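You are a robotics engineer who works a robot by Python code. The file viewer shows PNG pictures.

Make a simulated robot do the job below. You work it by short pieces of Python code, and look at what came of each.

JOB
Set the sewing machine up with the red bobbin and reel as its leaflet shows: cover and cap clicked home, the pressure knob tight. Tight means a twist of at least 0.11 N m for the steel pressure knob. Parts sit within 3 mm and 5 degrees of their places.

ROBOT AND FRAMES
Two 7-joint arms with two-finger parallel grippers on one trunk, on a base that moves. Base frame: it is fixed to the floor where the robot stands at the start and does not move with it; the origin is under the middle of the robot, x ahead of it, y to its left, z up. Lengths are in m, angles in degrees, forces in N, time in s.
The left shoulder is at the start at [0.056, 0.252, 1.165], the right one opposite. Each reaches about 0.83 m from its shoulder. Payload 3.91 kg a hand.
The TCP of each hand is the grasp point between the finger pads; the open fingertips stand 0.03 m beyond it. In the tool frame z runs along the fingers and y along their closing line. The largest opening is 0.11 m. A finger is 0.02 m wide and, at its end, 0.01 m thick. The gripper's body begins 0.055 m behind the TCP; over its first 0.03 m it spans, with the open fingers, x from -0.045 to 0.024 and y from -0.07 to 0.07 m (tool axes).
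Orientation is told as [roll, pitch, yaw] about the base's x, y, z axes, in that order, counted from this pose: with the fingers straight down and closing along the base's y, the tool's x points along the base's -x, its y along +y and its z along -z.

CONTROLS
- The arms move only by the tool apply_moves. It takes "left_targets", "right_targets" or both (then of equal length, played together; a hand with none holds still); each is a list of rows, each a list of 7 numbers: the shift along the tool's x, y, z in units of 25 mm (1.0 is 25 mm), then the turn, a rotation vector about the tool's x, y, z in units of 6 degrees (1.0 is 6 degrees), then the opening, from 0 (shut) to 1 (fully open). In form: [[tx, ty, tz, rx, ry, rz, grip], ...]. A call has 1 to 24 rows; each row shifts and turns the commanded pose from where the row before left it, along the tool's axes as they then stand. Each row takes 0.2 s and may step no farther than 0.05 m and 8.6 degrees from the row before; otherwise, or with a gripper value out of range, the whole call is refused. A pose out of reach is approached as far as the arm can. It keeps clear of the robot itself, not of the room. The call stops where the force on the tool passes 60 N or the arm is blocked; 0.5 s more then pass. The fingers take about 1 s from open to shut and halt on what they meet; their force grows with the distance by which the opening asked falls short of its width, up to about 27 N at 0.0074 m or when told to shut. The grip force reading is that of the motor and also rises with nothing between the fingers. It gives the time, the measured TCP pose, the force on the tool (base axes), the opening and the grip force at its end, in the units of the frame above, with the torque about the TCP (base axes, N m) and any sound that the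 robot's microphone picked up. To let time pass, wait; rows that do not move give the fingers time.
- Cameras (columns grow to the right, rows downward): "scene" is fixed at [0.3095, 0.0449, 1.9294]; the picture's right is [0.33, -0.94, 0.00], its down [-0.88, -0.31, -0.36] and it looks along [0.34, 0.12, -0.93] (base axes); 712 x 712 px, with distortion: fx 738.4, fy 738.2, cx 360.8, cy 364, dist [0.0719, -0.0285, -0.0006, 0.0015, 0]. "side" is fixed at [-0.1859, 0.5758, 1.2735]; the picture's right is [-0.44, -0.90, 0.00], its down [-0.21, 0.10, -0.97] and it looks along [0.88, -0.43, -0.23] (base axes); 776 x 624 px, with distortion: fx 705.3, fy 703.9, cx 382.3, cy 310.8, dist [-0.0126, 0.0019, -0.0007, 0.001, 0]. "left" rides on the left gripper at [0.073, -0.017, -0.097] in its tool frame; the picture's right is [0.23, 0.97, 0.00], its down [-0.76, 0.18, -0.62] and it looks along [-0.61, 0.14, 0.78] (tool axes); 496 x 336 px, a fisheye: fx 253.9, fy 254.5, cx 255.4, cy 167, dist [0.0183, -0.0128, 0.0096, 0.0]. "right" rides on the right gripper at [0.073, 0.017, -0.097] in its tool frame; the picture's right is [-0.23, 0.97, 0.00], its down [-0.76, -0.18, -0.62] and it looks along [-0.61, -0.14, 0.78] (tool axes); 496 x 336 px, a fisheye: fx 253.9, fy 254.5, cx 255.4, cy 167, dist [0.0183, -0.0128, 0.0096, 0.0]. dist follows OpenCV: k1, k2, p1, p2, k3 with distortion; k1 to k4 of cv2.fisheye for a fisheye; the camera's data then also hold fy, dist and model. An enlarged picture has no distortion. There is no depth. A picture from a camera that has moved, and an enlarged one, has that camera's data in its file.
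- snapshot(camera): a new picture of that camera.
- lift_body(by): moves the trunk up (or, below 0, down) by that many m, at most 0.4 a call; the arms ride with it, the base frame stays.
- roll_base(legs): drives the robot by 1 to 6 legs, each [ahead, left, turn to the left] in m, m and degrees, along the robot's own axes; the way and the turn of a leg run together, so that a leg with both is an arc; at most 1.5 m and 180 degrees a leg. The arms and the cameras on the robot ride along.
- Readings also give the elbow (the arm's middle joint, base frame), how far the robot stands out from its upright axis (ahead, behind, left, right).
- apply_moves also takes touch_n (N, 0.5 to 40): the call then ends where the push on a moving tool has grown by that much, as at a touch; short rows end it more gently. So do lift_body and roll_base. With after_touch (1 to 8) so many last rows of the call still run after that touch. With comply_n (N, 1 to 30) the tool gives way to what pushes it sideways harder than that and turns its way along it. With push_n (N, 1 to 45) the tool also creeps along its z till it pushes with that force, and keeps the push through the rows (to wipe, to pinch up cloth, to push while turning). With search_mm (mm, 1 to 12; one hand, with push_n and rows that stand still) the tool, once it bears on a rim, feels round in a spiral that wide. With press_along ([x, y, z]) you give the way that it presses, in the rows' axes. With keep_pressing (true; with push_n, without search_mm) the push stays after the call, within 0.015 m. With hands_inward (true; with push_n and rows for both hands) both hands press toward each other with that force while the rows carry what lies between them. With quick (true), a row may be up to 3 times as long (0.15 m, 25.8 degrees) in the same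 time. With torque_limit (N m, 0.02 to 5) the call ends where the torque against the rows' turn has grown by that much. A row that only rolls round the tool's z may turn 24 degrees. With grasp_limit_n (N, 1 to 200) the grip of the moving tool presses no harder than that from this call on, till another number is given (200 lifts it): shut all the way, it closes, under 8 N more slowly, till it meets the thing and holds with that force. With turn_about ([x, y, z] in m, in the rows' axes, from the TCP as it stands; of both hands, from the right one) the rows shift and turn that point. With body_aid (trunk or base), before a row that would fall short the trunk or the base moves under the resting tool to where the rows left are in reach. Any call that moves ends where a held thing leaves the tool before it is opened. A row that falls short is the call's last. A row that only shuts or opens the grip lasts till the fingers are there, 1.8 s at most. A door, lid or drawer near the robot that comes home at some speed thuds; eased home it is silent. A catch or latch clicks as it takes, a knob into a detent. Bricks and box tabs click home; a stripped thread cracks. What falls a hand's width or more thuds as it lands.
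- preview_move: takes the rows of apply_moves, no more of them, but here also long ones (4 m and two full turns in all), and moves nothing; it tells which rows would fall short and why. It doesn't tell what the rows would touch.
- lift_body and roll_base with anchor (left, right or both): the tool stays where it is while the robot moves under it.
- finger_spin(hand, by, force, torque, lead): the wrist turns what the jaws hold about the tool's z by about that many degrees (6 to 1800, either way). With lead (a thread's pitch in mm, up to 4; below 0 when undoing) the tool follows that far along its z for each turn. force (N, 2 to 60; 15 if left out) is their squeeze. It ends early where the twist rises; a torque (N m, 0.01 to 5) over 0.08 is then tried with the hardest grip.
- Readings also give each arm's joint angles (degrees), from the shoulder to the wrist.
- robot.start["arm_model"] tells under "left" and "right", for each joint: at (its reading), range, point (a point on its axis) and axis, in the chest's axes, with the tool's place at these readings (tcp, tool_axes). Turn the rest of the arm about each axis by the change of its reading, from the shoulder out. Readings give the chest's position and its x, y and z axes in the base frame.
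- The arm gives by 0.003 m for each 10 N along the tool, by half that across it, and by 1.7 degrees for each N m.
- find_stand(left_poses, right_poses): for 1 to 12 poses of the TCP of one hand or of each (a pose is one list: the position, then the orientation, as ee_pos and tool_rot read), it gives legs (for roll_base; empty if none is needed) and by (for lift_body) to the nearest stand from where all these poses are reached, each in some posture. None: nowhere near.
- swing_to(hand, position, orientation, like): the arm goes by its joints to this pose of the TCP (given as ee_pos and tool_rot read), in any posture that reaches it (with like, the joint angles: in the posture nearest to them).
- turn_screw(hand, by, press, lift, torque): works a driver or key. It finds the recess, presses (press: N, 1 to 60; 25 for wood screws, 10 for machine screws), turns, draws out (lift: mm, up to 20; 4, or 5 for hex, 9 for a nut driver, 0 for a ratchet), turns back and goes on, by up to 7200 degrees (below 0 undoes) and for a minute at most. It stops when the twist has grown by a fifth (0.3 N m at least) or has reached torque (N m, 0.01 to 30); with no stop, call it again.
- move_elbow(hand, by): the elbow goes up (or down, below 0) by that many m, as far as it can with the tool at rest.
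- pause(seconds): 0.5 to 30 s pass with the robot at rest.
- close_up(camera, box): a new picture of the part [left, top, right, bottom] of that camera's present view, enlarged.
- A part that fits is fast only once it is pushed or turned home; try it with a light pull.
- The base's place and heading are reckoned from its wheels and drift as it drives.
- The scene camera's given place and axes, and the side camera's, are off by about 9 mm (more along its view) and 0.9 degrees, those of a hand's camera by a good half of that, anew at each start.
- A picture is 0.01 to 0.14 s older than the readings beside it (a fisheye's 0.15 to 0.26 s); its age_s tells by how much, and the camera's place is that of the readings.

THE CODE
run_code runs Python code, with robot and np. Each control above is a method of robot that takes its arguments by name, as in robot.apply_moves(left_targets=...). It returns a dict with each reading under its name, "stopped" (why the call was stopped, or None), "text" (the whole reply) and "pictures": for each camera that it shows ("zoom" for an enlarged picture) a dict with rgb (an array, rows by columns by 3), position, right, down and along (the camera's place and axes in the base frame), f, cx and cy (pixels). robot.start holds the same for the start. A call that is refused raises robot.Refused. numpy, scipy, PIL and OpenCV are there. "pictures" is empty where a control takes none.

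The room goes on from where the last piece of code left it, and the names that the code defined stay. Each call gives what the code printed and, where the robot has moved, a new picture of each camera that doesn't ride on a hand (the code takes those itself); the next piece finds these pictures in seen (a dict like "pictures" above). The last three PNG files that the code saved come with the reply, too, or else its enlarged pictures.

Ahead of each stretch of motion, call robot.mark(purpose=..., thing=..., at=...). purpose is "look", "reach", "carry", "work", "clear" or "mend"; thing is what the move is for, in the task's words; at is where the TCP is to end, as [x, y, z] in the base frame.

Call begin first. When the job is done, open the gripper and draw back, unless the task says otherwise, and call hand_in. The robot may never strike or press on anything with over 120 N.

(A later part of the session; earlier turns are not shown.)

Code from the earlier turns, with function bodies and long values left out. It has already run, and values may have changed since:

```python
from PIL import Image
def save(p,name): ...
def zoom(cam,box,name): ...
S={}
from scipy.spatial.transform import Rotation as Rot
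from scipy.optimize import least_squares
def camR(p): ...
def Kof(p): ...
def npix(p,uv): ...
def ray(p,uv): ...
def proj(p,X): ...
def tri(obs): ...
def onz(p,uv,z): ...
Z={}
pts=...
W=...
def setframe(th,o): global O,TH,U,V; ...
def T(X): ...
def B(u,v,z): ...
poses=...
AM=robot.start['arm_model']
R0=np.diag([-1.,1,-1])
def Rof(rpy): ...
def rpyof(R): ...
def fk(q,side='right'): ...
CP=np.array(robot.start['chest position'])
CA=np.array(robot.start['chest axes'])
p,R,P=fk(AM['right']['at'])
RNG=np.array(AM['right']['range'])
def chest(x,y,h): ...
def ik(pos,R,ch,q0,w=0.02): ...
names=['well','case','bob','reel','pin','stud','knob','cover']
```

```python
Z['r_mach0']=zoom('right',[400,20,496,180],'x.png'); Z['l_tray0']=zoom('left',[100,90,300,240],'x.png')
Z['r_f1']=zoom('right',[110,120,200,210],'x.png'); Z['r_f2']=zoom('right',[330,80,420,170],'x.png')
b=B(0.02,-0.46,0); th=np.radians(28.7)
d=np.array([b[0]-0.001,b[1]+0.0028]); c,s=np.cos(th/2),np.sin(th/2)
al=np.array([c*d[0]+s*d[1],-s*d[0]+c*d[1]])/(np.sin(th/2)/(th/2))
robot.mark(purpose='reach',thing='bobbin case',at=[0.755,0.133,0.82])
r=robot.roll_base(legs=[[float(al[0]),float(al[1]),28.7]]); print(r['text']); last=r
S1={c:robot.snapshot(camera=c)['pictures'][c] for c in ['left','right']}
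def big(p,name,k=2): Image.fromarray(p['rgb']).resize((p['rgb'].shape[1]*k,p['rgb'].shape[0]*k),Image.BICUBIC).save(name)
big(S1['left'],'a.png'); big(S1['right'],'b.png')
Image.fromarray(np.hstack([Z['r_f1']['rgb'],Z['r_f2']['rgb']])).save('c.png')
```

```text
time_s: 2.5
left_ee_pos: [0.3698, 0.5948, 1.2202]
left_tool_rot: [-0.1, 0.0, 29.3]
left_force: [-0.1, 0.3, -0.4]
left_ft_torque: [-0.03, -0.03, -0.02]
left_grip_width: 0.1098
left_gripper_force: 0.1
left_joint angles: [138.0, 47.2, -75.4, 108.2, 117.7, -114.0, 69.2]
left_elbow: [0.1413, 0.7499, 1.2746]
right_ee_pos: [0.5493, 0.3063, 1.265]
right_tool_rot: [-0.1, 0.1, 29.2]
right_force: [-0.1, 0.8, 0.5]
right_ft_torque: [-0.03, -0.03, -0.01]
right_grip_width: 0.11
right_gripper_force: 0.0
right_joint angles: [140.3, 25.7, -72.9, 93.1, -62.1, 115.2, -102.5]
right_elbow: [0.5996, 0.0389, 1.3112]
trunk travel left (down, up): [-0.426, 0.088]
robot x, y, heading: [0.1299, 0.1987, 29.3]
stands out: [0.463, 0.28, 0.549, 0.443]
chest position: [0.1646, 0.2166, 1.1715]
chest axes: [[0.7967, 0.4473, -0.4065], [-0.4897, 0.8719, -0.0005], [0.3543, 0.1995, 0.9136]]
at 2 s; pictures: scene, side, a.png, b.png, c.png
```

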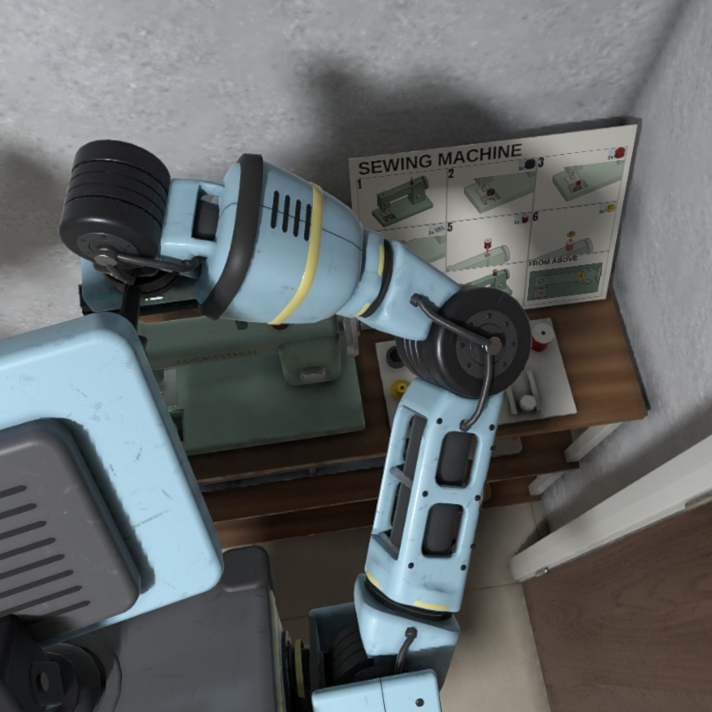

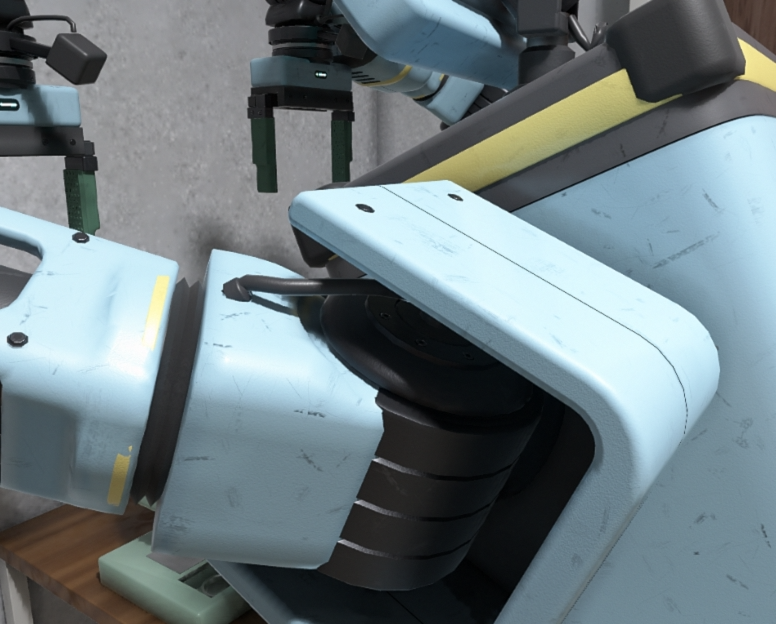

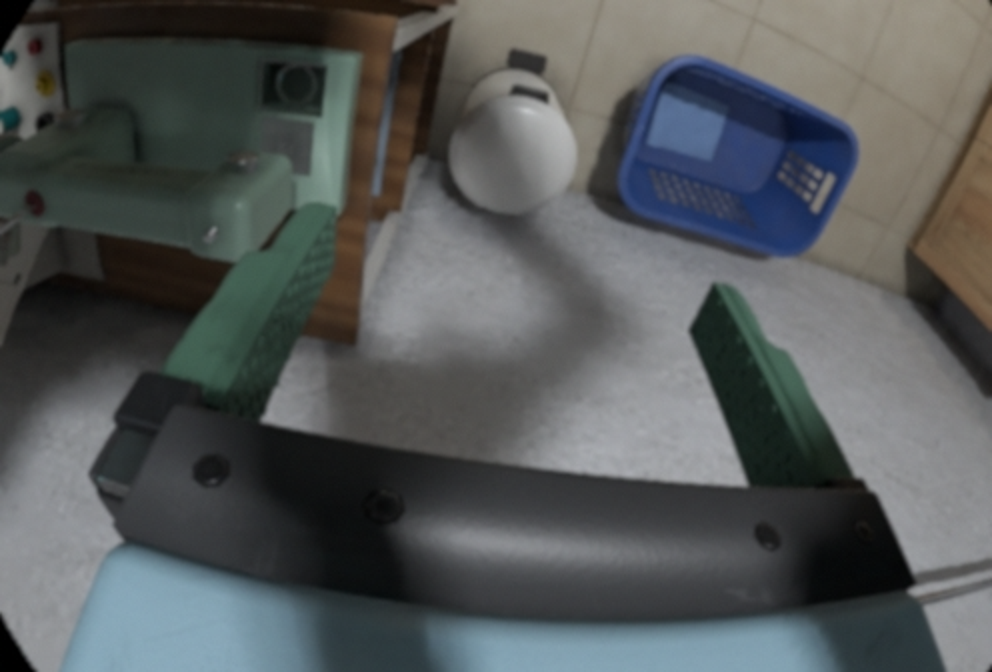

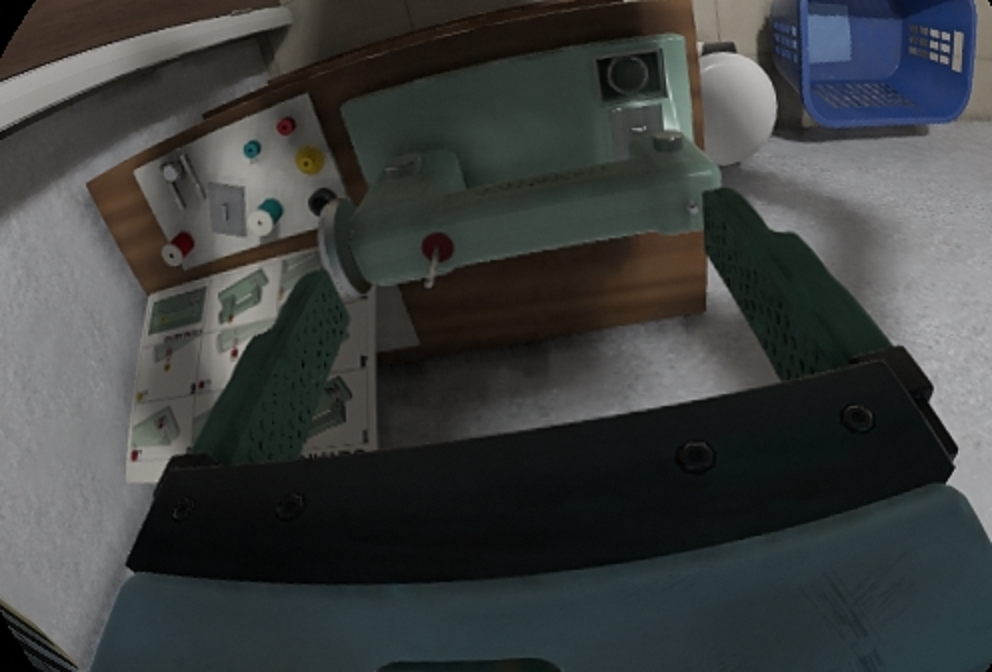

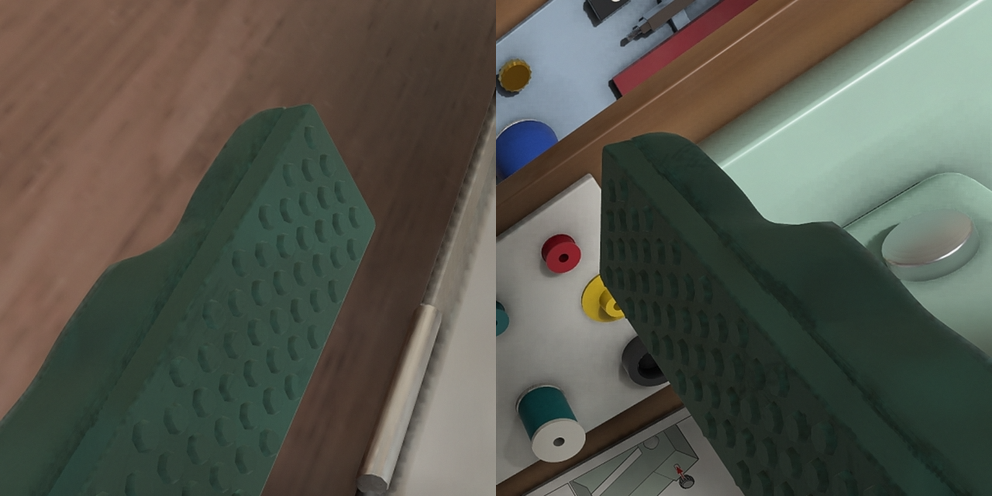

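```python
from PIL import ImageDraw
def zc(cam,cx,cy,h=42):
    W,H={'left':(496,336),'right':(496,336),'scene':(712,712),'side':(776,624)}[cam]
    cx=min(max(cx,h),W-h); cy=min(max(cy,h),H-h)
    r=robot.close_up(camera=cam,box=[int(round(cx-h)),int(round(cy-h)),int(round(cx-h))+2*h,int(round(cy-h))+2*h]); p=r['pictures']['zoom']; p['cam']=cam; return p
def enh(rgb,g=0.7):
    a=rgb.astype(float); hi=np.percentile(a,99.7); return (np.clip(a/hi,0,1)**g*255).astype(np.uint8)
def show(p,name,k=2,marks=None,lines=None,g=0.7,box=None):
    a=p['rgb']; x0=y0=0
    if box is not None: x0,y0,x1,y1=[int(v) for v in box]; x0=max(x0,0);y0=max(y0,0); a=a[y0:y1,x0:x1]
    im=Image.fromarray(enh(a,g)).resize((a.shape[1]*k,a.shape[0]*k),Image.BICUBIC); d=ImageDraw.Draw(im)
    f=lambda q:((q[0]-x0+.5)*k-.5,(q[1]-y0+.5)*k-.5)
    if marks is not None:
        for q in marks:
            x,y=f(q); d.line([x-4,y,x+4,y],fill=(255,0,255)); d.line([x,y-4,x,y+4],fill=(255,0,255))
    if lines is not None:
        for i,L in enumerate(lines):
            for q in L: x,y=f(q); d.ellipse([x-.8,y-.8,x+.8,y+.8],fill=[(0,255,255),(255,0,255),(255,160,0),(0,255,0)][i%4])
    if name: im.save(name)
    return im
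Z['r1_well']=zc('right',318,50); Z['r1_stud']=zc('right',335,90); Z['r1_pin']=zc('right',195,120); Z['r1_trayA']=zc('right',138,85); Z['r1_trayB']=zc('right',100,100)
Z['l1_well']=zc('left',142,55); Z['l1_stud']=zc('left',115,100); Z['l1_tray']=zc('left',42,65,h=42)
show(Z['r1_well'],'a.png'); show(Z['r1_stud'],'b.png'); show(Z['r1_pin'],'c.png')
for k in ['r1_well','r1_stud','r1_pin']: print({a:v for a,v in Z[k].items() if a!='rgb'})
print({a:v for a,v in S1['right'].items() if a!='rgb'})
```

```text
{'position': array([0.477 , 0.2857, 1.3607]), 'right': array([-0.2787,  0.9604, -0.    ]), 'down': array([0.7506, 0.2179, 0.6238]), 'along': array([ 0.599 ,  0.1738, -0.7816]), 'f': 1071.8, 'cx': -67.7, 'cy': 821.1, 'age_s': 0.181, 'cam': 'right'}
{'position': array([0.477 , 0.2857, 1.3607]), 'right': array([-0.2787,  0.9604, -0.    ]), 'down': array([0.7506, 0.2179, 0.6238]), 'along': array([ 0.599 ,  0.1738, -0.7816]), 'f': 1207.7, 'cx': -181.6, 'cy': 662.5, 'age_s': 0.181, 'cam': 'right'}
{'position': array([0.477 , 0.2857, 1.3607]), 'right': array([-0.2787,  0.9604, -0.    ]), 'down': array([0.7506, 0.2179, 0.6238]), 'along': array([ 0.599 ,  0.1738, -0.7816]), 'f': 1336.0, 'cx': 593.1, 'cy': 518.1, 'age_s': 0.181, 'cam': 'right'}
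{'position': array([0.477 , 0.2857, 1.3607]), 'right': array([-0.2787,  0.9604, -0.    ]), 'down': array([0.7506, 0.2179, 0.6238]), 'along': array([ 0.599 ,  0.1738, -0.7816]), 'f': 253.9, 'cx': 255.4, 'cy': 167.0, 'fy': 254.5, 'dist': array([ 0.0183, -0.0128,  0.0096,  0.    ]), 'model': 'fisheye', 'age_s': 0.181}
at 2 s; pictures: a.png, b.png, c.png
```

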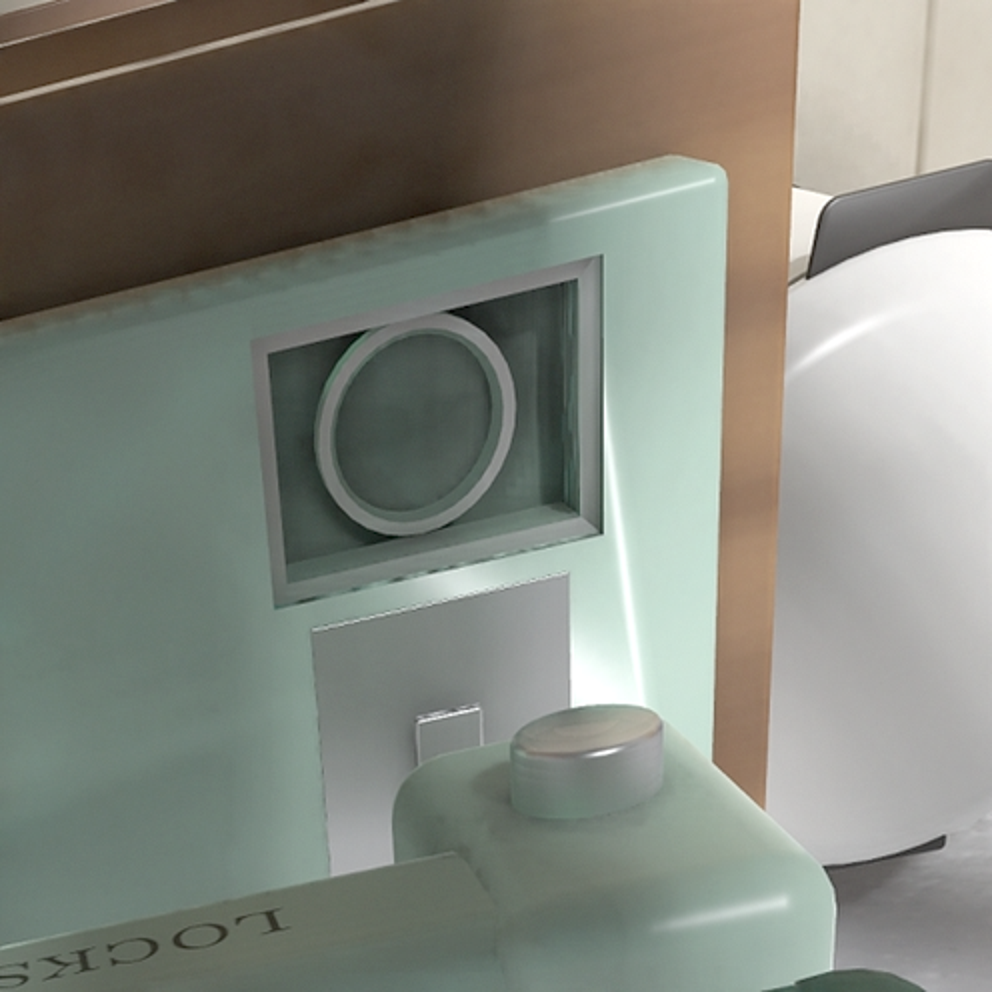

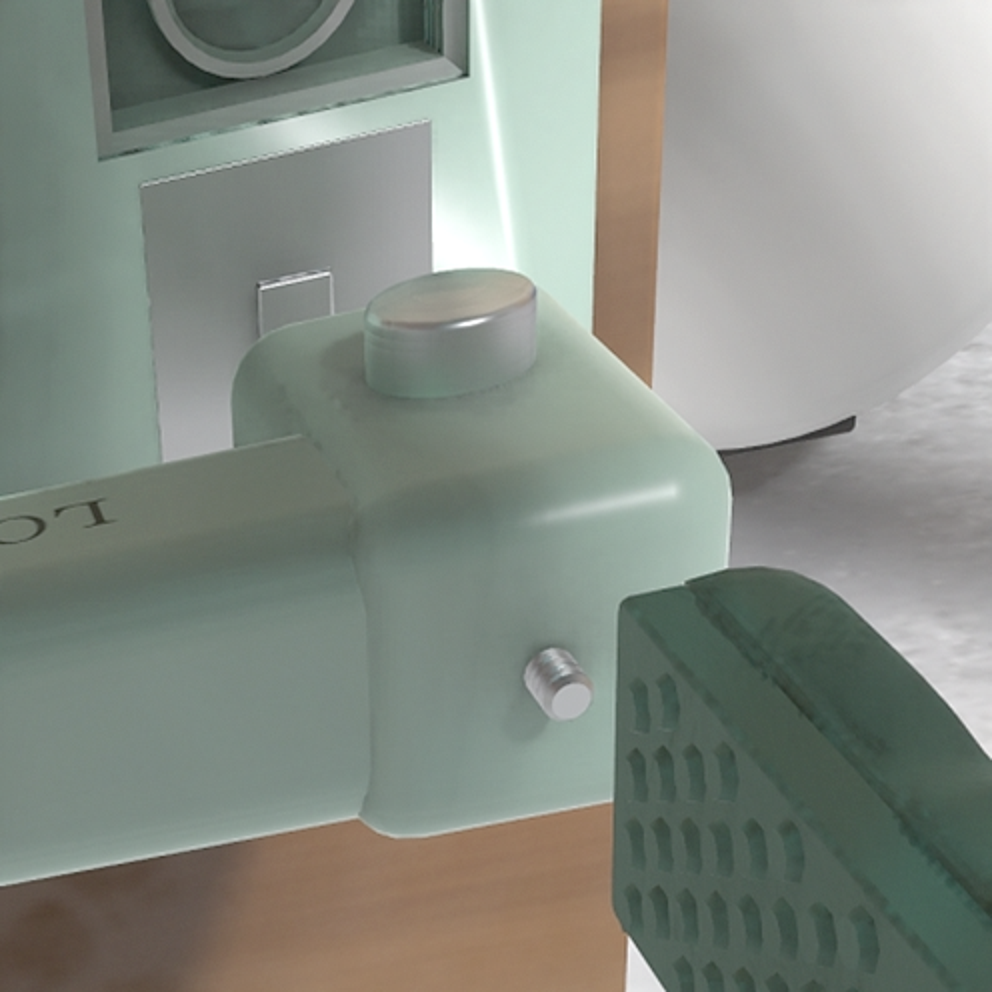

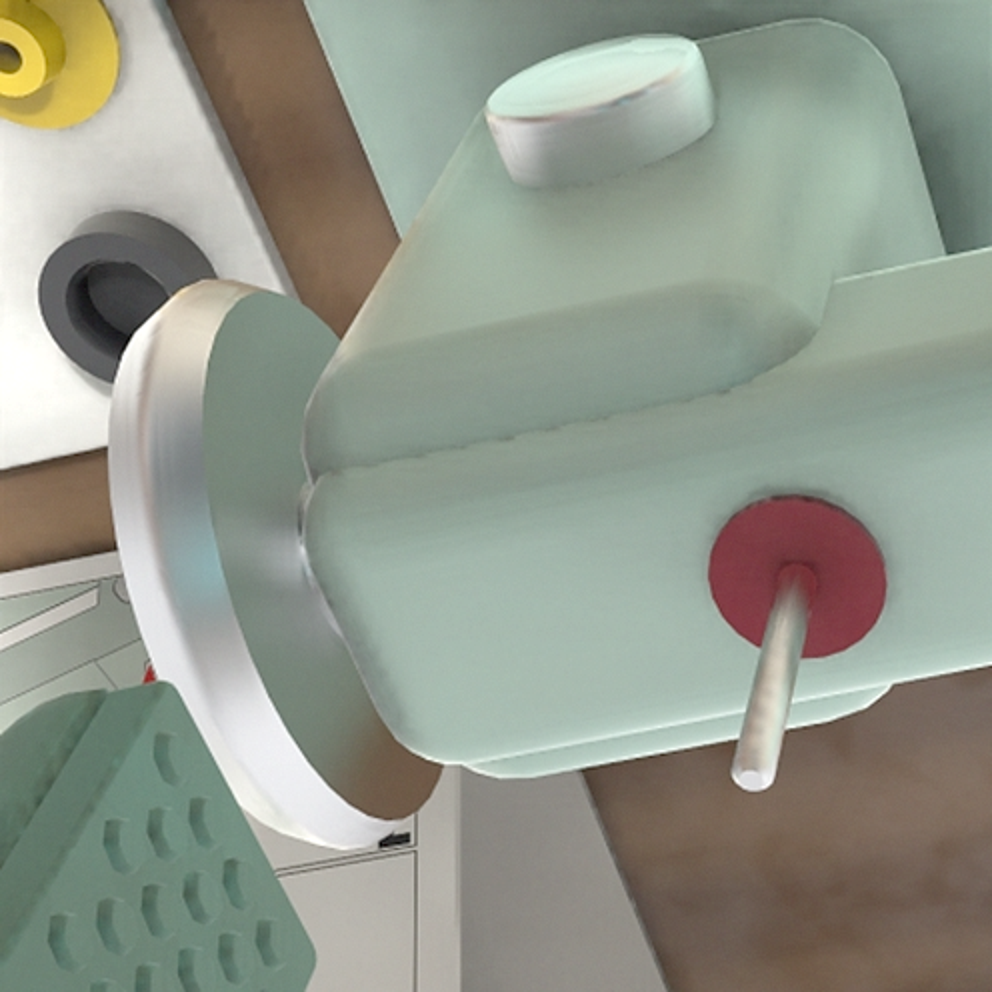

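```python
show(Z['r1_trayA'],'a.png'); show(Z['r1_trayB'],'b.png'); show(Z['l1_well'],'c.png')
```

```text
at 2 s; pictures: a.png, b.png, c.png
```

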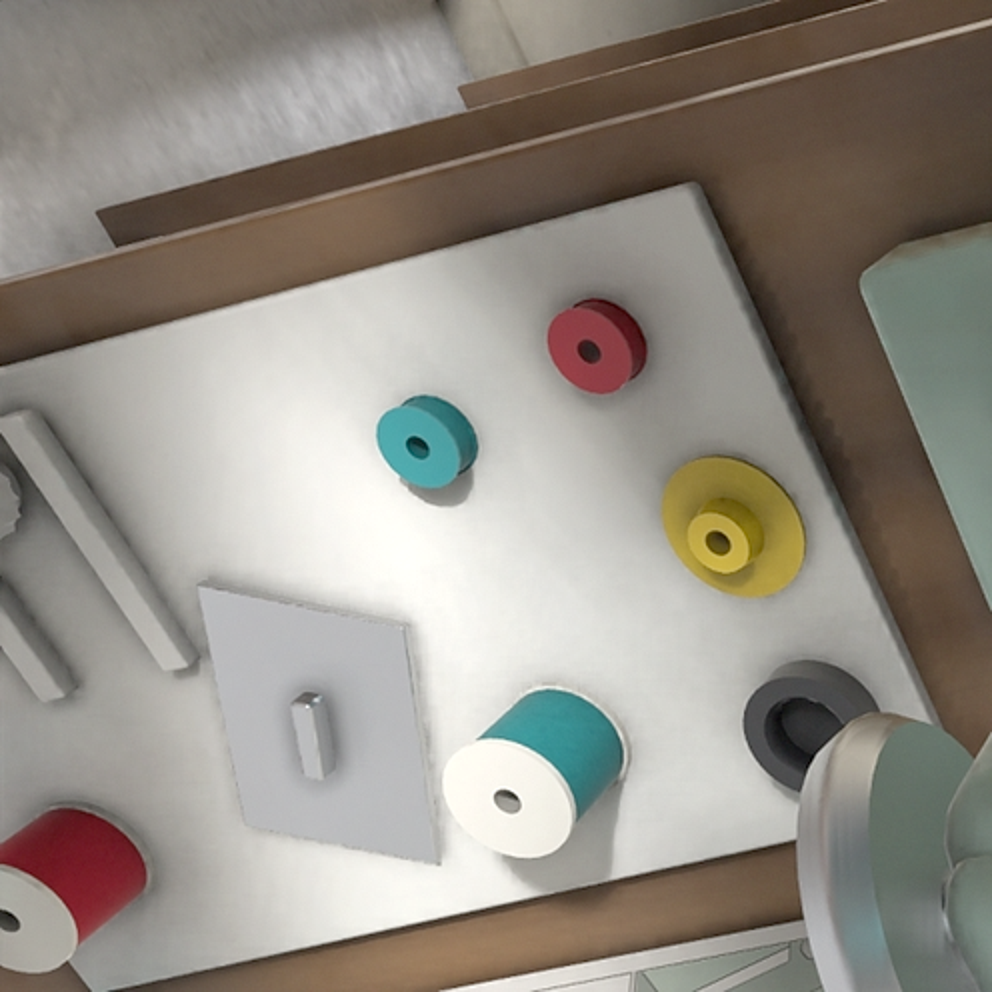

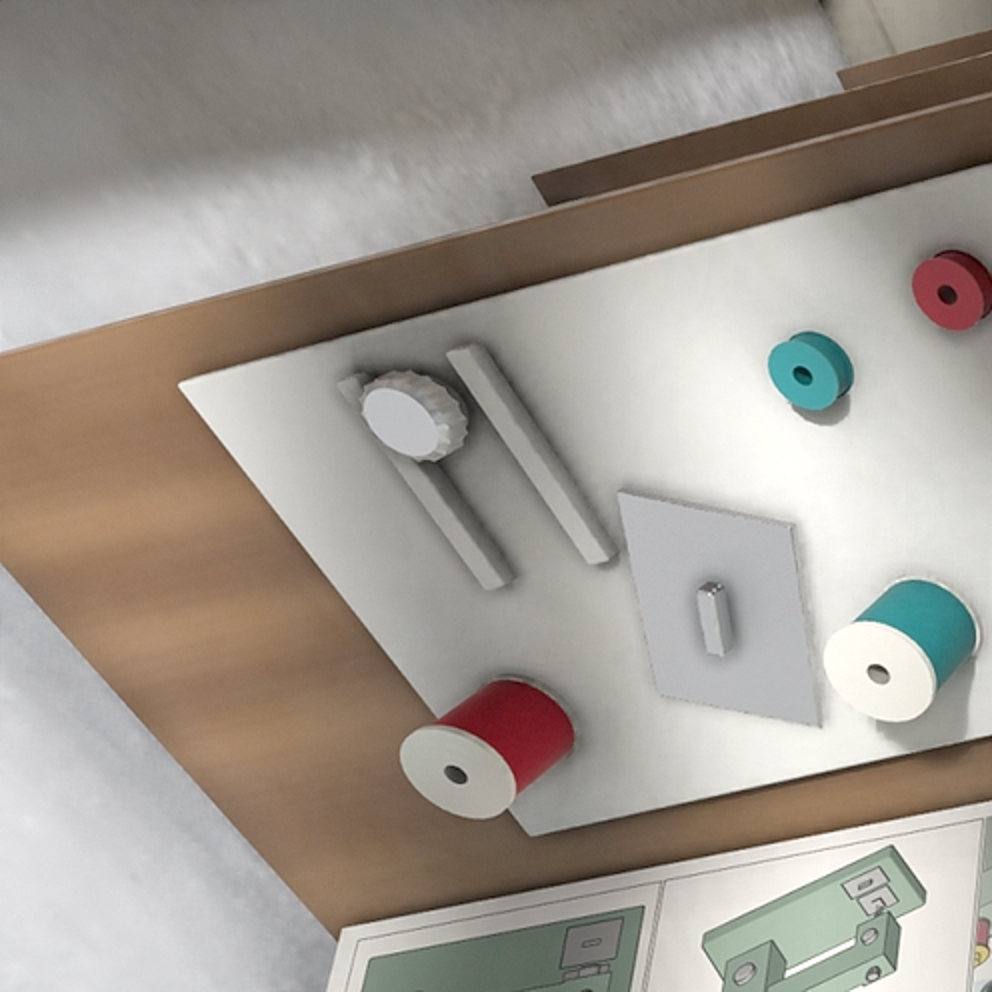

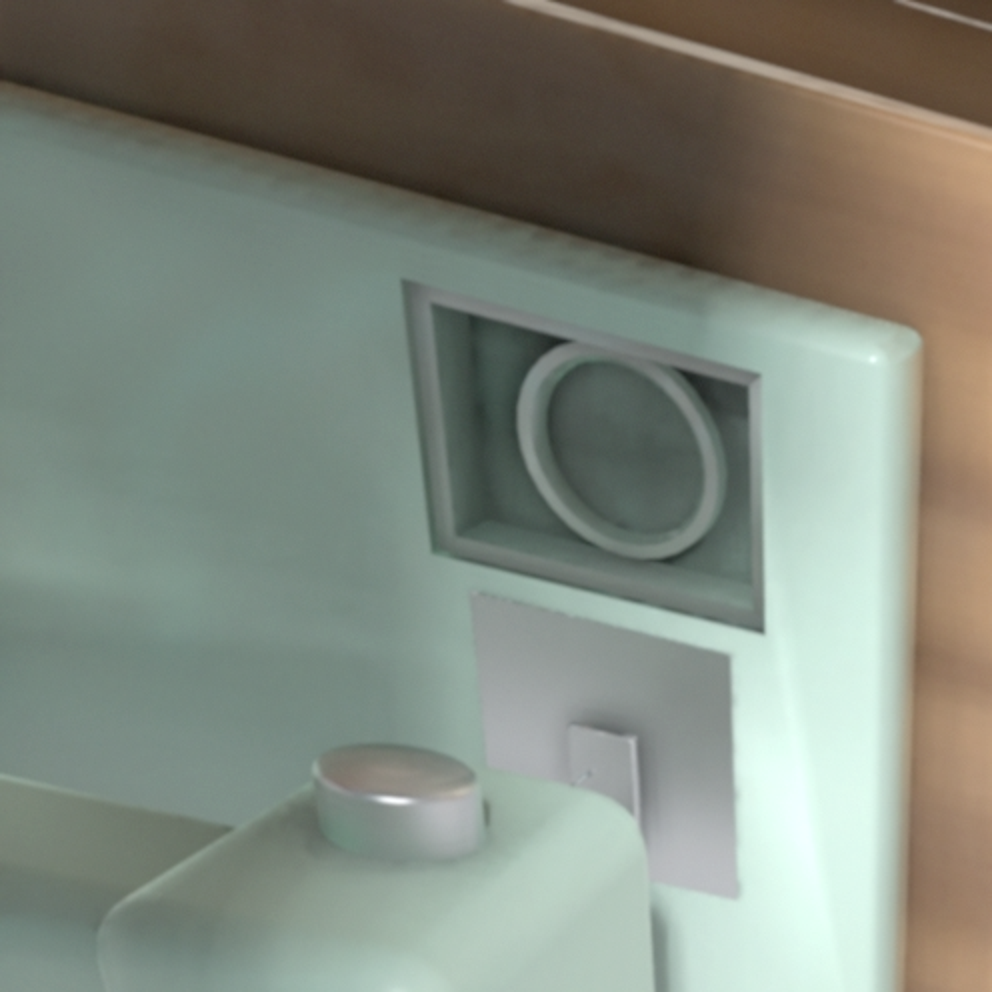

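```python
for k,c in {'sc_tray':'scene','sc_mach':'scene','sd_tray':'side','sd_well':'side','sd_top':'side','l_well':'left','l_tray0':'left','r_tray':'right','r_mach0':'right','r_f1':'right','r_f2':'right'}.items(): Z[k]['cam']=c; Z[k]['old']=True
OBS=[]
def add(key,d,k=1,off=(0,0)):
    for n,uv in d.items():
        OBS[:]=[o for o in OBS if not(o[0]==key and o[1]==n)]
        OBS.append((key,n,(np.array(uv,float)+.5)/k-.5+np.array(off)))
add('sc_tray',{k:v[0] for k,v in pts.items() if not k.startswith('tray')}); add('sd_tray',{k:v[1] for k,v in pts.items() if not k.startswith('tray')})
add('sc_tray',{'c1':(348,239),'c2':(448,264),'c3':(417,391),'c4':(314,366)})
add('sc_mach',{'pintop':(459,180),'pinbase':(468.5,229),'stud':(64,271)}); add('sd_top',{'pintop':(536,26),'pinbase':(540.5,154),'stud':(133,264)})
add('sd_well',{k:v[0] for k,v in W.items()}); add('l_well',{k:v[1] for k,v in W.items()})
add('r_tray',{'redbob':(363,126),'tealbob':(291,193),'tealreel':(359,314),'redreel':(155,434),'knob':(113,292)})
add('l_tray0',{'cap':(224,216),'tealreel':(175,277),'pinbase':(382,348)})
add('r_mach0',{'pinbase':(174,428),'pintop':(225,463),'FR':(220,176),'FL':(314,116),'BL':(318,166),'BR':(227,222),'npFR':(238,223),'npFL':(309,180)})
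add('r1_well',{'FR':(250,341),'FL':(603,255),'BL':(604,534),'BR':(275,608),'npFR':(311,630),'npFL':(568,572),'dial':(589,730)},2)
add('r1_stud',{'stud':(570,699),'BL':(469,76),'BR':(99,160),'npFR':(139,186),'npFL':(431,121),'dial':(452,297)},2)
add('r1_pin',{'pinbase':(797,577),'pintop':(752,779)},2)
add('r1_trayA',{'redbob':(589,351),'tealbob':(417,446),'cap':(717,542),'tealreel':(507,801),'c3':(197,586),'c4':(403,626),'c1':(437,864),'c2':(245,823)},2)
add('r1_trayB',{'redbob':(947,293),'tealbob':(802,375),'tealreel':(878,672),'redreel':(455,774),'knob':(399,423)},2)
add('l1_well',{'FR':(401,279),'FL':(762,373),'BL':(765,633),'BR':(432,552),'npFR':(471,592),'npFL':(731,654),'npBL':(740,898),'dial':(395,771)},2)
MT=np.array([0.073,0.017,-0.097])
_al=np.array([0.,0,0])-MT; _al/=np.linalg.norm(_al)
print('along if aimed at TCP',_al)
p0=S['right']; Rt=CA.T@np.array(AM['right']['tool_axes']).T; print(Rt.T@camR(p0), Rt.T@(p0['position']-(CP+CA.T@np.array(AM['right']['tcp']))))
p0=S['left']; Rt=CA.T@np.array(AM['left']['tool_axes']).T; print(Rt.T@camR(p0), Rt.T@(p0['position']-(CP+CA.T@np.array(AM['left']['tcp']))))
Rt=Rof(last['right_tool_rot']); print(Rt.T@camR(S1['right']),Rt.T@(S1['right']['position']-last['right_ee_pos']))
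p,R,_=fk(last['right_joint angles']); A=np.array(last['chest axes']).T; print((A@R).T@camR(S1['right']),(A@R).T@(S1['right']['position']-last['chest position']-A@p))
```

```text
along if aimed at TCP [-0.5955 -0.1387  0.7913]
[[-0.2264 -0.7615 -0.6073]
 [ 0.974  -0.1775 -0.1406]
 [-0.0007 -0.6234  0.7819]] [ 0.0729  0.0173 -0.0972]
[[ 0.2271 -0.7618 -0.6067]
 [ 0.9739  0.1775  0.1418]
 [-0.0003 -0.623   0.7822]] [ 0.0736 -0.0169 -0.0983]
[[-0.2252 -0.7604 -0.6091]
 [ 0.9743 -0.1771 -0.1392]
 [-0.0021 -0.6248  0.7808]] [ 0.0733  0.0171 -0.0956]
[[-0.2262 -0.7609 -0.6083]
 [ 0.9741 -0.1774 -0.1401]
 [-0.0013 -0.6242  0.7812]] [ 0.0733  0.0178 -0.0976]
at 2 s; pictures: none, as the robot has not moved
```

```python
_r=np.array([-0.2268,0.9739,0]);_r/=np.linalg.norm(_r); _a=np.array([-0.6233*_r[1],0.6233*_r[0],np.sqrt(1-0.6233**2)]); MR=np.array([_r,np.cross(_a,_r),_a]).T; MT=np.array([0.0731,0.017,-0.0972])
def toolof(p):
    R=camR(p)@MR.T; return np.array(p['position'])-R@MT,R
FING=[('r_f1',(1,-1),(310,102),0.11),('r_f1',(-1,-1),(376,222),0.11),('r_f2',(1,1),(106,145),0.11),('r_f2',(-1,1),(104,276),0.11),
      ('r1_stud',(1,1),(309.3,298),0.11),('r1_stud',(-1,1),(305.5,460),0.11),('r1_pin',(1,-1),(82.7,338.5),0.11),('r1_pin',(-1,-1),(158.7,481),0.11)]
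CAMS=['scene','side','left','right']
def pid(p): return (p['cam'],)+tuple(np.round(p['position'],4))+tuple(np.round(p['along'],4))
CAL={'d':{c:np.zeros(6) for c in CAMS},'se2':np.zeros(3),'pose':{},'X':{},'fin':np.array([0.01,0.03,0.0])}
def fixpose(p,cal=None):
    cal=cal or CAL; d=cal['d'][p['cam']]; R=p.get('_R'); 
    if R is None: R=p['_R']=camR(p)
    c=np.array(p['position'])+R@d[:3]; R=R@Rot.from_rotvec(d[3:]).as_matrix()
    e=cal['pose'].get(pid(p))
    if e is not None: c=c+e[:3]; R=Rot.from_rotvec(e[3:]).as_matrix()@R
    if p.get('old'):
        Rz=Rot.from_rotvec([0,0,cal['se2'][2]]).as_matrix(); c=Rz@c+np.r_[cal['se2'][:2],0]; R=Rz@R
    return c,R
def fx(p):
    c,R=fixpose(p); q={k:v for k,v in p.items() if k!='_R'}; q.update(position=c,right=R[:,0],down=R[:,1],along=R[:,2]); return q
def ft(p):
    # the same picture with its camera in the tool frame
    d=CAL['d']['right']; R=MR@Rot.from_rotvec(d[3:]).as_matrix(); q={k:v for k,v in p.items() if k!='_R'}; q.update(position=MT+MR@d[:3],right=R[:,0],down=R[:,1],along=R[:,2]); return q
SAMEZ=[['FL','FR','BL','BR'],['npFL','npFR','npBL','npBR'],['c1','c2','c3','c4'],['redbob','tealbob'],['redreel','tealreel']]
def ba(ps=0.0003,pr=0.0005,verbose=True):
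    cnt={}
    for k,n,uv in OBS: cnt.setdefault(n,set()).add(pid(Z[k]))
    nm=[n for n in cnt if len(cnt[n])>1]; ob=[(k,n,npix(Z[k],uv)[0]) for k,n,uv in OBS if n in nm]
    pids=sorted({pid(Z[k]) for k,n,_ in ob if Z[k]['cam'] in('left','right')})
    X0=[tri([(fx(Z[k]),uv) for k,m,uv in OBS if m==n])[0] for n in nm]
    x0=np.r_[np.concatenate([CAL['d'][c] for c in CAMS]),CAL['se2'],CAL['fin'],np.zeros(6*len(pids)),np.ravel(X0)]
    fo=[(s,npix(Z[k],uv)[0],Z[k]['f'],w) for k,s,uv,w in FING]
    def un(x):
        return {'d':{c:x[6*i:6*i+6] for i,c in enumerate(CAMS)},'se2':x[24:27],'fin':x[27:30],'pose':{p:x[30+6*i:36+6*i] for i,p in enumerate(pids)},'X':{n:x[30+6*len(pids)+3*i:][:3] for i,n in enumerate(nm)}}
    keys={k for k,_,_ in ob}
    def f(x):
        c=un(x); P={k:fixpose(Z[k],c) for k in keys}; r=[]
        for k,n,m in ob:
            o,R=P[k]; v=(c['X'][n]-o)@R; r+=list((v[:2]/v[2]-m)*Z[k]['f']/1.0)
        d=c['d']['right']; R=MR@Rot.from_rotvec(d[3:]).as_matrix(); o=MT+MR@d[:3]
        for s,m,ff,w in fo:
            v=(np.array([s[0]*c['fin'][0],s[1]*(w/2+c['fin'][2]),c['fin'][1]])-o)@R; r+=list((v[:2]/v[2]-m)*ff/2.0)
        r+=list((c['fin']-[0.01,0.03,0])/[0.001,0.002,0.0007])
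        for cam in CAMS:
            s=1 if cam in('scene','side') else 0.55; r+=list(c['d'][cam][:3]/(np.array([0.007,0.007,0.012])*s))+list(c['d'][cam][3:]/(0.012*s))
        r+=list(c['se2']/[0.006,0.006,0.012])
        for p in pids: r+=list(c['pose'][p][:3]/ps)+list(c['pose'][p][3:]/pr)
        for g in SAMEZ:
            g=[n for n in g if n in nm]
            for n in g[1:]: r.append((c['X'][n][2]-c['X'][g[0]][2])/0.0002)
        r+=list((c['X']['pintop']-c['X']['pinbase'])[:2]/0.0002)
        return np.array(r)
    s=least_squares(f,x0,loss='soft_l1',f_scale=1.5,x_scale=0.001); CAL.update(un(s.x)); sd=np.sqrt(np.diag(np.linalg.inv(s.jac.T@s.jac))); SD=un(sd)
    if verbose:
        r=s.fun[:2*len(ob)].reshape(-1,2); print('rms px',np.sqrt((r**2).mean()).round(2),'bad',[(k,n,e.round(1).tolist()) for (k,n,_),e in zip(ob,r) if np.abs(e).max()>2])
        print('fing res',(s.fun[2*len(ob):][:2*len(fo)]*2).round(1))
        for c in CAMS: print(c,(CAL['d'][c][:3]*1e3).round(1),np.degrees(CAL['d'][c][3:]).round(2),'+-',(SD['d'][c][:3]*1e3).round(1),np.degrees(SD['d'][c][3:]).round(2))
        print('se2',CAL['se2'],'fin',CAL['fin'])
        for p in pids: print(p[0],np.array(p[1:4]),(CAL['pose'][p][:3]*1e3).round(2),np.degrees(CAL['pose'][p][3:]).round(3))
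        for n in nm: print(n,CAL['X'][n],T(CAL['X'][n]),(SD['X'][n]*1e3).round(1))
ba()
```

```text
rms px 0.55 bad [('l_well', 'BR', [0.4, 3.1])]
fing res [-0.3 -0.  -0.2  2.8  0.4 -0.  -0.5  3.1 -0.2  0.4  0.1 -3.   0.2 -0.5  0.3 -1.6]
scene [2.1 0.5 6.3] [ 0.87  0.87 -0.25] +- [3.8 4.2 4.9] [0.24 0.19 0.15]
side [-1.   1.9 -3.6] [0.43 0.12 0.51] +- [3.5 3.6 5.9] [0.15 0.16 0.12]
left [-2.6 -3.1  4.7] [-0.44 -0.19  0.28] +- [2.6 1.9 2.3] [0.2  0.17 0.12]
right [-1.   2.4  2.6] [ 0.25  0.08 -0.11] +- [0.3 1.2 2.1] [0.16 0.1  0.08]
se2 [ 0.0008 -0.0042  0.0106] fin [0.0098 0.0291 0.0003]
left [0.3124 0.5451 1.3179] [ 0.03 -0.07 -0.02] [-0.003 -0.003 -0.006]
left [0.3284 0.2121 1.3174] [0.01 0.06 0.  ] [ 0.004 -0.001  0.004]
right [ 0.3441 -0.0935  1.3612] [-0.   -0.07 -0.03] [-0.012  0.002 -0.001]
right [0.477  0.2857 1.3607] [-0.03  0.08  0.06] [0.011 0.005 0.003]
redbob [0.6875 0.0673 0.7931] [ 0.3992 -0.0337  0.7931] [2.4 1.8 5.1]
tealbob [0.7255 0.023  0.7932] [ 0.4563 -0.0215  0.7932] [2.7 2.1 5.1]
cap [0.7276 0.1012 0.796 ] [0.3888 0.0177 0.796 ] [2.8 1.6 5.1]
case [0.7794 0.1272 0.7961] [0.3907 0.0756 0.7961] [3.2 1.5 5.2]
tealreel [0.8053 0.0559 0.8263] [0.4657 0.0642 0.8263] [3.3 2.  5. ]
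redreel [ 0.8854 -0.0858  0.8263] [0.6284 0.0667 0.8263] [4.  3.1 5. ]
knob [ 0.7743 -0.0979  0.7987] [ 0.5858 -0.0366  0.7987] [3.1 3.1 5.2]
c1 [0.8585 0.0157 0.7842] [0.5265 0.0917 0.7842] [3.8 2.3 5.3]
c2 [ 0.8617 -0.0389  0.7842] [0.5759 0.0683 0.7842] [3.9 2.7 5.3]
c3 [ 0.7873 -0.0431  0.7842] [0.544  0.0011 0.7842] [3.2 2.7 5.3]
c4 [0.7828 0.0115 0.7842] [0.4939 0.0232 0.7842] [3.2 2.3 5.3]
pintop [0.6958 0.2846 1.0405] [0.2125 0.0776 1.0405] [2.2 0.7 3.4]
pinbase [0.6958 0.2845 0.9819] [0.2126 0.0775 0.9819] [2.2 0.7 3.8]
stud [0.5931 0.4741 0.9957] [-0.0031  0.0781  0.9957] [1.6 1.6 3.6]
BL [0.535  0.481  0.8083] [-0.037   0.0304  0.8083] [1.7 1.8 4.9]
BR [0.5715 0.4138 0.8084] [0.0395 0.0302 0.8084] [1.8 1.3 4.9]
FR [0.5222 0.387  0.8084] [ 0.0395 -0.0258  0.8084] [1.6 1.1 4.9]
FL [0.4859 0.4541 0.8083] [-0.0368 -0.0256  0.8083] [1.5 1.6 4.9]
npFL [0.5448 0.477  0.8091] [-0.0288  0.0371  0.8091] [1.7 1.7 4.9]
npFR [0.5736 0.4241 0.809 ] [0.0315 0.0371 0.809 ] [1.8 1.4 4.9]
npBL [0.5993 0.5071 0.8091] [-0.0291  0.0993  0.8091] [2.1 2.  4.9]
npBR [0.6287 0.454  0.809 ] [0.0316 0.0997 0.809 ] [2.2 1.6 4.9]
dial [0.5553 0.4537 0.9251] [-0.0033  0.0352  0.9251] [1.5 1.5 4.1]
at 2 s; pictures: none, as the robot has not moved
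```

```python
from scipy.ndimage import map_coordinates, gaussian_filter
def circ(c,r,n=72,a0=0,a1=360,R=np.eye(3)):
    a=np.radians(np.linspace(a0,a1,n,endpoint=(a1-a0<360))); return np.array(c)+(np.stack([np.cos(a),np.sin(a),0*a],1)*r)@R.T
X=CAL['X']; wc=np.mean([X[k] for k in ['FL','FR','BL','BR']],0); print(wc)
show(Z['sd_well'],'a.png',k=3,box=[330,270,680,530],g=0.6)
show(Z['sd_tray'],'b.png',k=3,box=[70,300,450,460],g=0.6)
show(Z['sd_tray'],'c.png',k=3,box=[280,90,660,330],g=0.7)
```

```text
[0.5286 0.434  0.8084]
at 2 s; pictures: a.png, b.png, c.png
```

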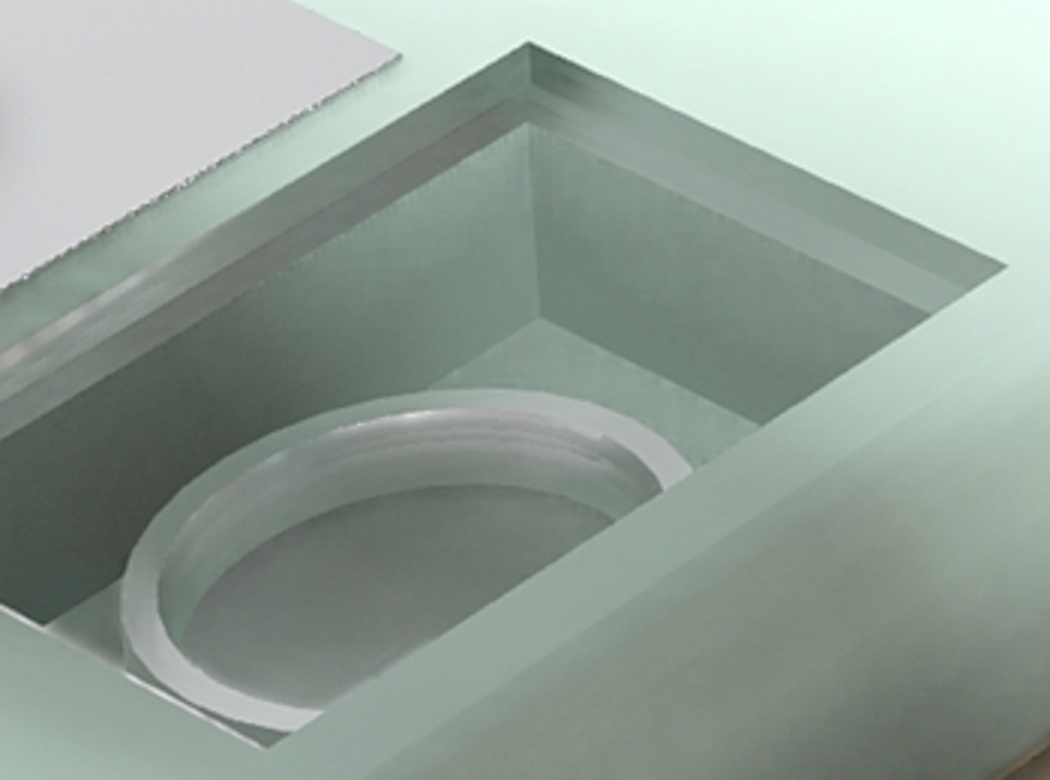

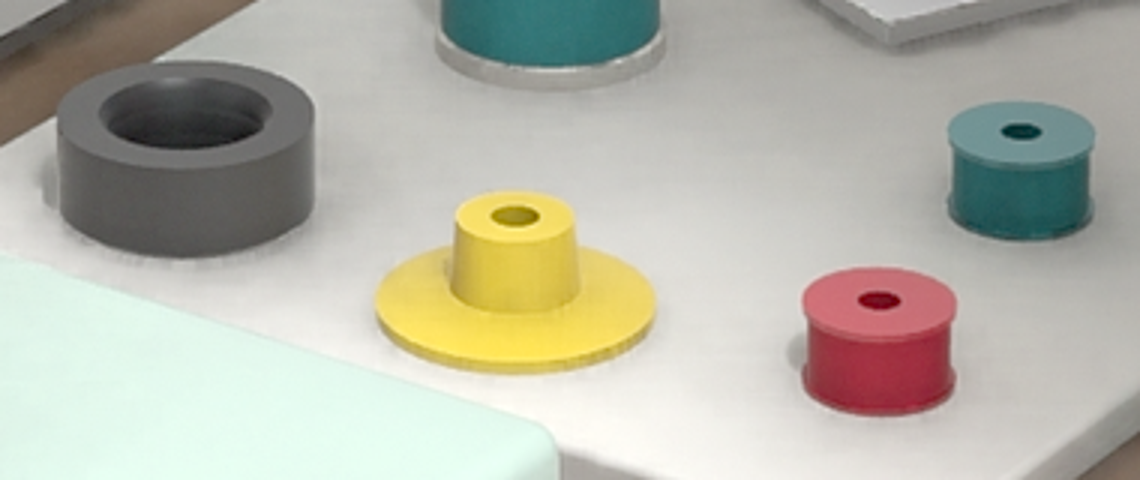

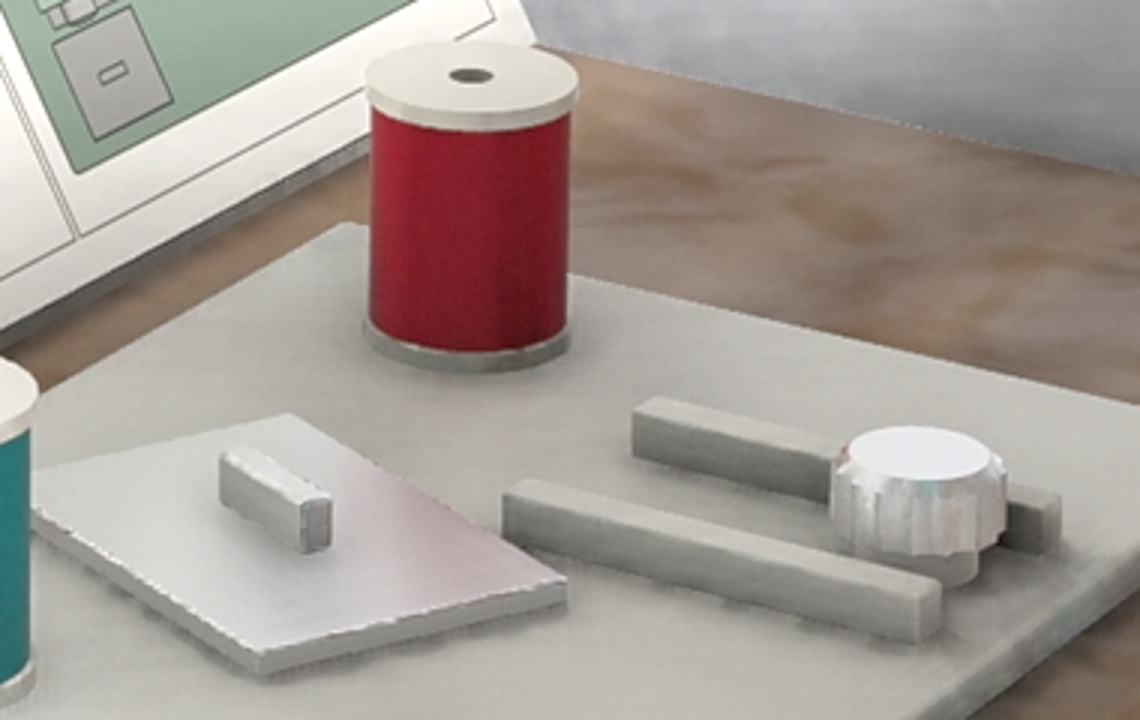

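```python
def px(uv,k,off=(0,0)): return (np.array(uv,float)+.5)/k-.5+np.array(off)
def onaxis(p,uv,xy):
    o,d=ray(p,uv); t=((np.array(xy[:2])-o[:2])@d[:2])/(d[:2]@d[:2]); P=o+t*d; return P[2],np.linalg.norm(P[:2]-xy[:2])
def oncyl(p,uv,xy,r,far=False):
    o,d=ray(p,uv); a=d[:2]@d[:2]; b=2*d[:2]@(o[:2]-xy[:2]); c=(o[:2]-xy[:2])@(o[:2]-xy[:2])-r*r; t=(-b+(1 if far else -1)*np.sqrt(b*b-4*a*c))/(2*a); return (o+t*d)[2]
p=fx(Z['sd_tray']); o1=(70,300); o2=(280,90)
for n,L,Rr,bot,o in [('case',(56,115),(315,113),(186,257),o1),('redbob',(802,301),(957,301),(879,415),o1),('cap',(375,302),(656,302),(515,373),o1),('cap',(455,216),(575,216),(515,312),o1),('redreel',(363,77),(579,77),(468,372),o2),('knob',(830,490),(1007,490),(917,556),o2),('knob',(848,452),(991,452),(917,556),o2)]:
    r1=onaxis(p,px(L,3,o),X[n])[1]; r2=onaxis(p,px(Rr,3,o),X[n])[1]; rr=(r1+r2)/2
    zb=oncyl(p,px(bot,3,o),X[n],rr); print(n,'dia',round(2*rr,4),'top',X[n][2].round(4),'bottom',round(zb,4),'h',round(X[n][2]-zb,4))
print('collar',onaxis(p,px((979,565),3,o2),X['knob']))
print('cover c4',onaxis(p,px((260,652),3,o2),X['c4']),onaxis(p,px((260,676),3,o2),X['c4']))
print('handle',tri([(p,px((316,499),3,o2)),(fx(Z['r1_trayA']),px((302,699),2))]),tri([(p,px((233,452),3,o2)),(fx(Z['r1_trayA']),px((315,779),2))]))
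p=fx(Z['sd_well']); o3=(330,270)
print('ledge',tri([(p,px((527,121),3,o3)),(fx(Z['l1_well']),px((458,536),2)),(fx(Z['r1_well']),px((288,584),2))])[0]-wc)
fl=tri([(p,px((539,316),3,o3)),(fx(Z['l1_well']),px((491,520),2))])[0]; print('floor',T(fl)-T(wc))
def fitcirc(obs,c0,r0,fixz=None):
    rs=[ray(p,uv) for p,uv in obs]
    def f(x):
        z=x[2] if fixz is None else fixz
        return [np.linalg.norm((o+d*(z-o[2])/d[2])[:2]-x[:2])-x[3] for o,d in rs]+[1e-6*(x[2]-z)]
    s=least_squares(f,np.r_[c0,r0],x_scale=1e-3,gtol=1e-15); 
    if fixz is not None: s.x[2]=fixz
    return s.x[:3],s.x[3],np.abs(s.fun).max()
pr=fx(Z['r1_well']);pl=fx(Z['l1_well'])
ob=[(p,px(q,3,o3)) for q in [(122,600),(200,480),(320,419),(480,390),(600,410),(675,450),(230,715)]]+[(pr,px(q,2)) for q in [(516,400),(400,535),(322,445),(470,322),(490,478),(345,505)]]+[(pl,px(q,2)) for q in [(518,420),(650,559),(720,480),(570,525),(545,356)]]
c,rr,e=fitcirc(ob,wc,0.022); print('ring outer',T(c)-T(wc),rr,e)
print('ring inner top',[np.linalg.norm((onz(p,px(q,3,o3),c[2])-c)[:2]) for q in [(158,600),(470,408),(640,460)]])
for q in [(450,486),(300,521),(580,505)]: print(np.linalg.norm((onz(p,px(q,3,o3),fl[2])-c)[:2]))
for n,uv,z in [('hub',(677,235),0.95),('wheel back',(650,155),0.96),('wheel front',(668,318),0.93),('bed FR',(685,495),0.805)]:
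    print(n,T(onz(fx(Z['sc_mach']),uv,z)))
print(T(tri([(fx(Z['sc_mach']),(668,318)),(fx(Z['r1_pin']),px((190,283),2))])[0]))
```

```text
case dia 0.0363 top 0.7961 bottom 0.7821 h 0.014
redbob dia 0.0206 top 0.7931 bottom 0.7817 h 0.0114
cap dia 0.0383 top 0.796 bottom 0.7819 h 0.0141
cap dia 0.0163 top 0.796 bottom 0.7855 h 0.0104
redreel dia 0.0347 top 0.8263 bottom 0.7823 h 0.044
knob dia 0.0264 top 0.7987 bottom 0.7884 h 0.0103
knob dia 0.0213 top 0.7987 bottom 0.7873 h 0.0114
collar (np.float64(0.7820056292074684), np.float64(0.009223458630451008))
cover c4 (np.float64(0.785244887015807), np.float64(0.00010289488806438824)) (np.float64(0.7814721634303912), np.float64(7.240520528204662e-05))
handle (array([ 0.8075, -0.0121,  0.7958]), array([0.0001, 0.0001])) (array([ 0.8338, -0.0124,  0.7936]), array([0.0002, 0.0002]))
ledge [ 0.0376 -0.0182 -0.0036]
floor [ 0.0337  0.0241 -0.0215]
ring outer [-0.0002  0.     -0.0159] 0.022592038460843455 0.0010393891828624387
ring inner top [np.float64(0.020082250551764498), np.float64(0.020237799468973777), np.float64(0.01974548238181926)]
0.017953496308835155
0.01847245848022812
0.01779259735382285
hub [0.3278 0.0716 0.95  ]
wheel back [0.3195 0.1191 0.96  ]
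wheel front [0.3165 0.0301 0.93  ]
bed FR [ 0.3181 -0.0373  0.805 ]
[0.3173 0.0347 0.9152]
at 2 s; pictures: none, as the robot has not moved
```

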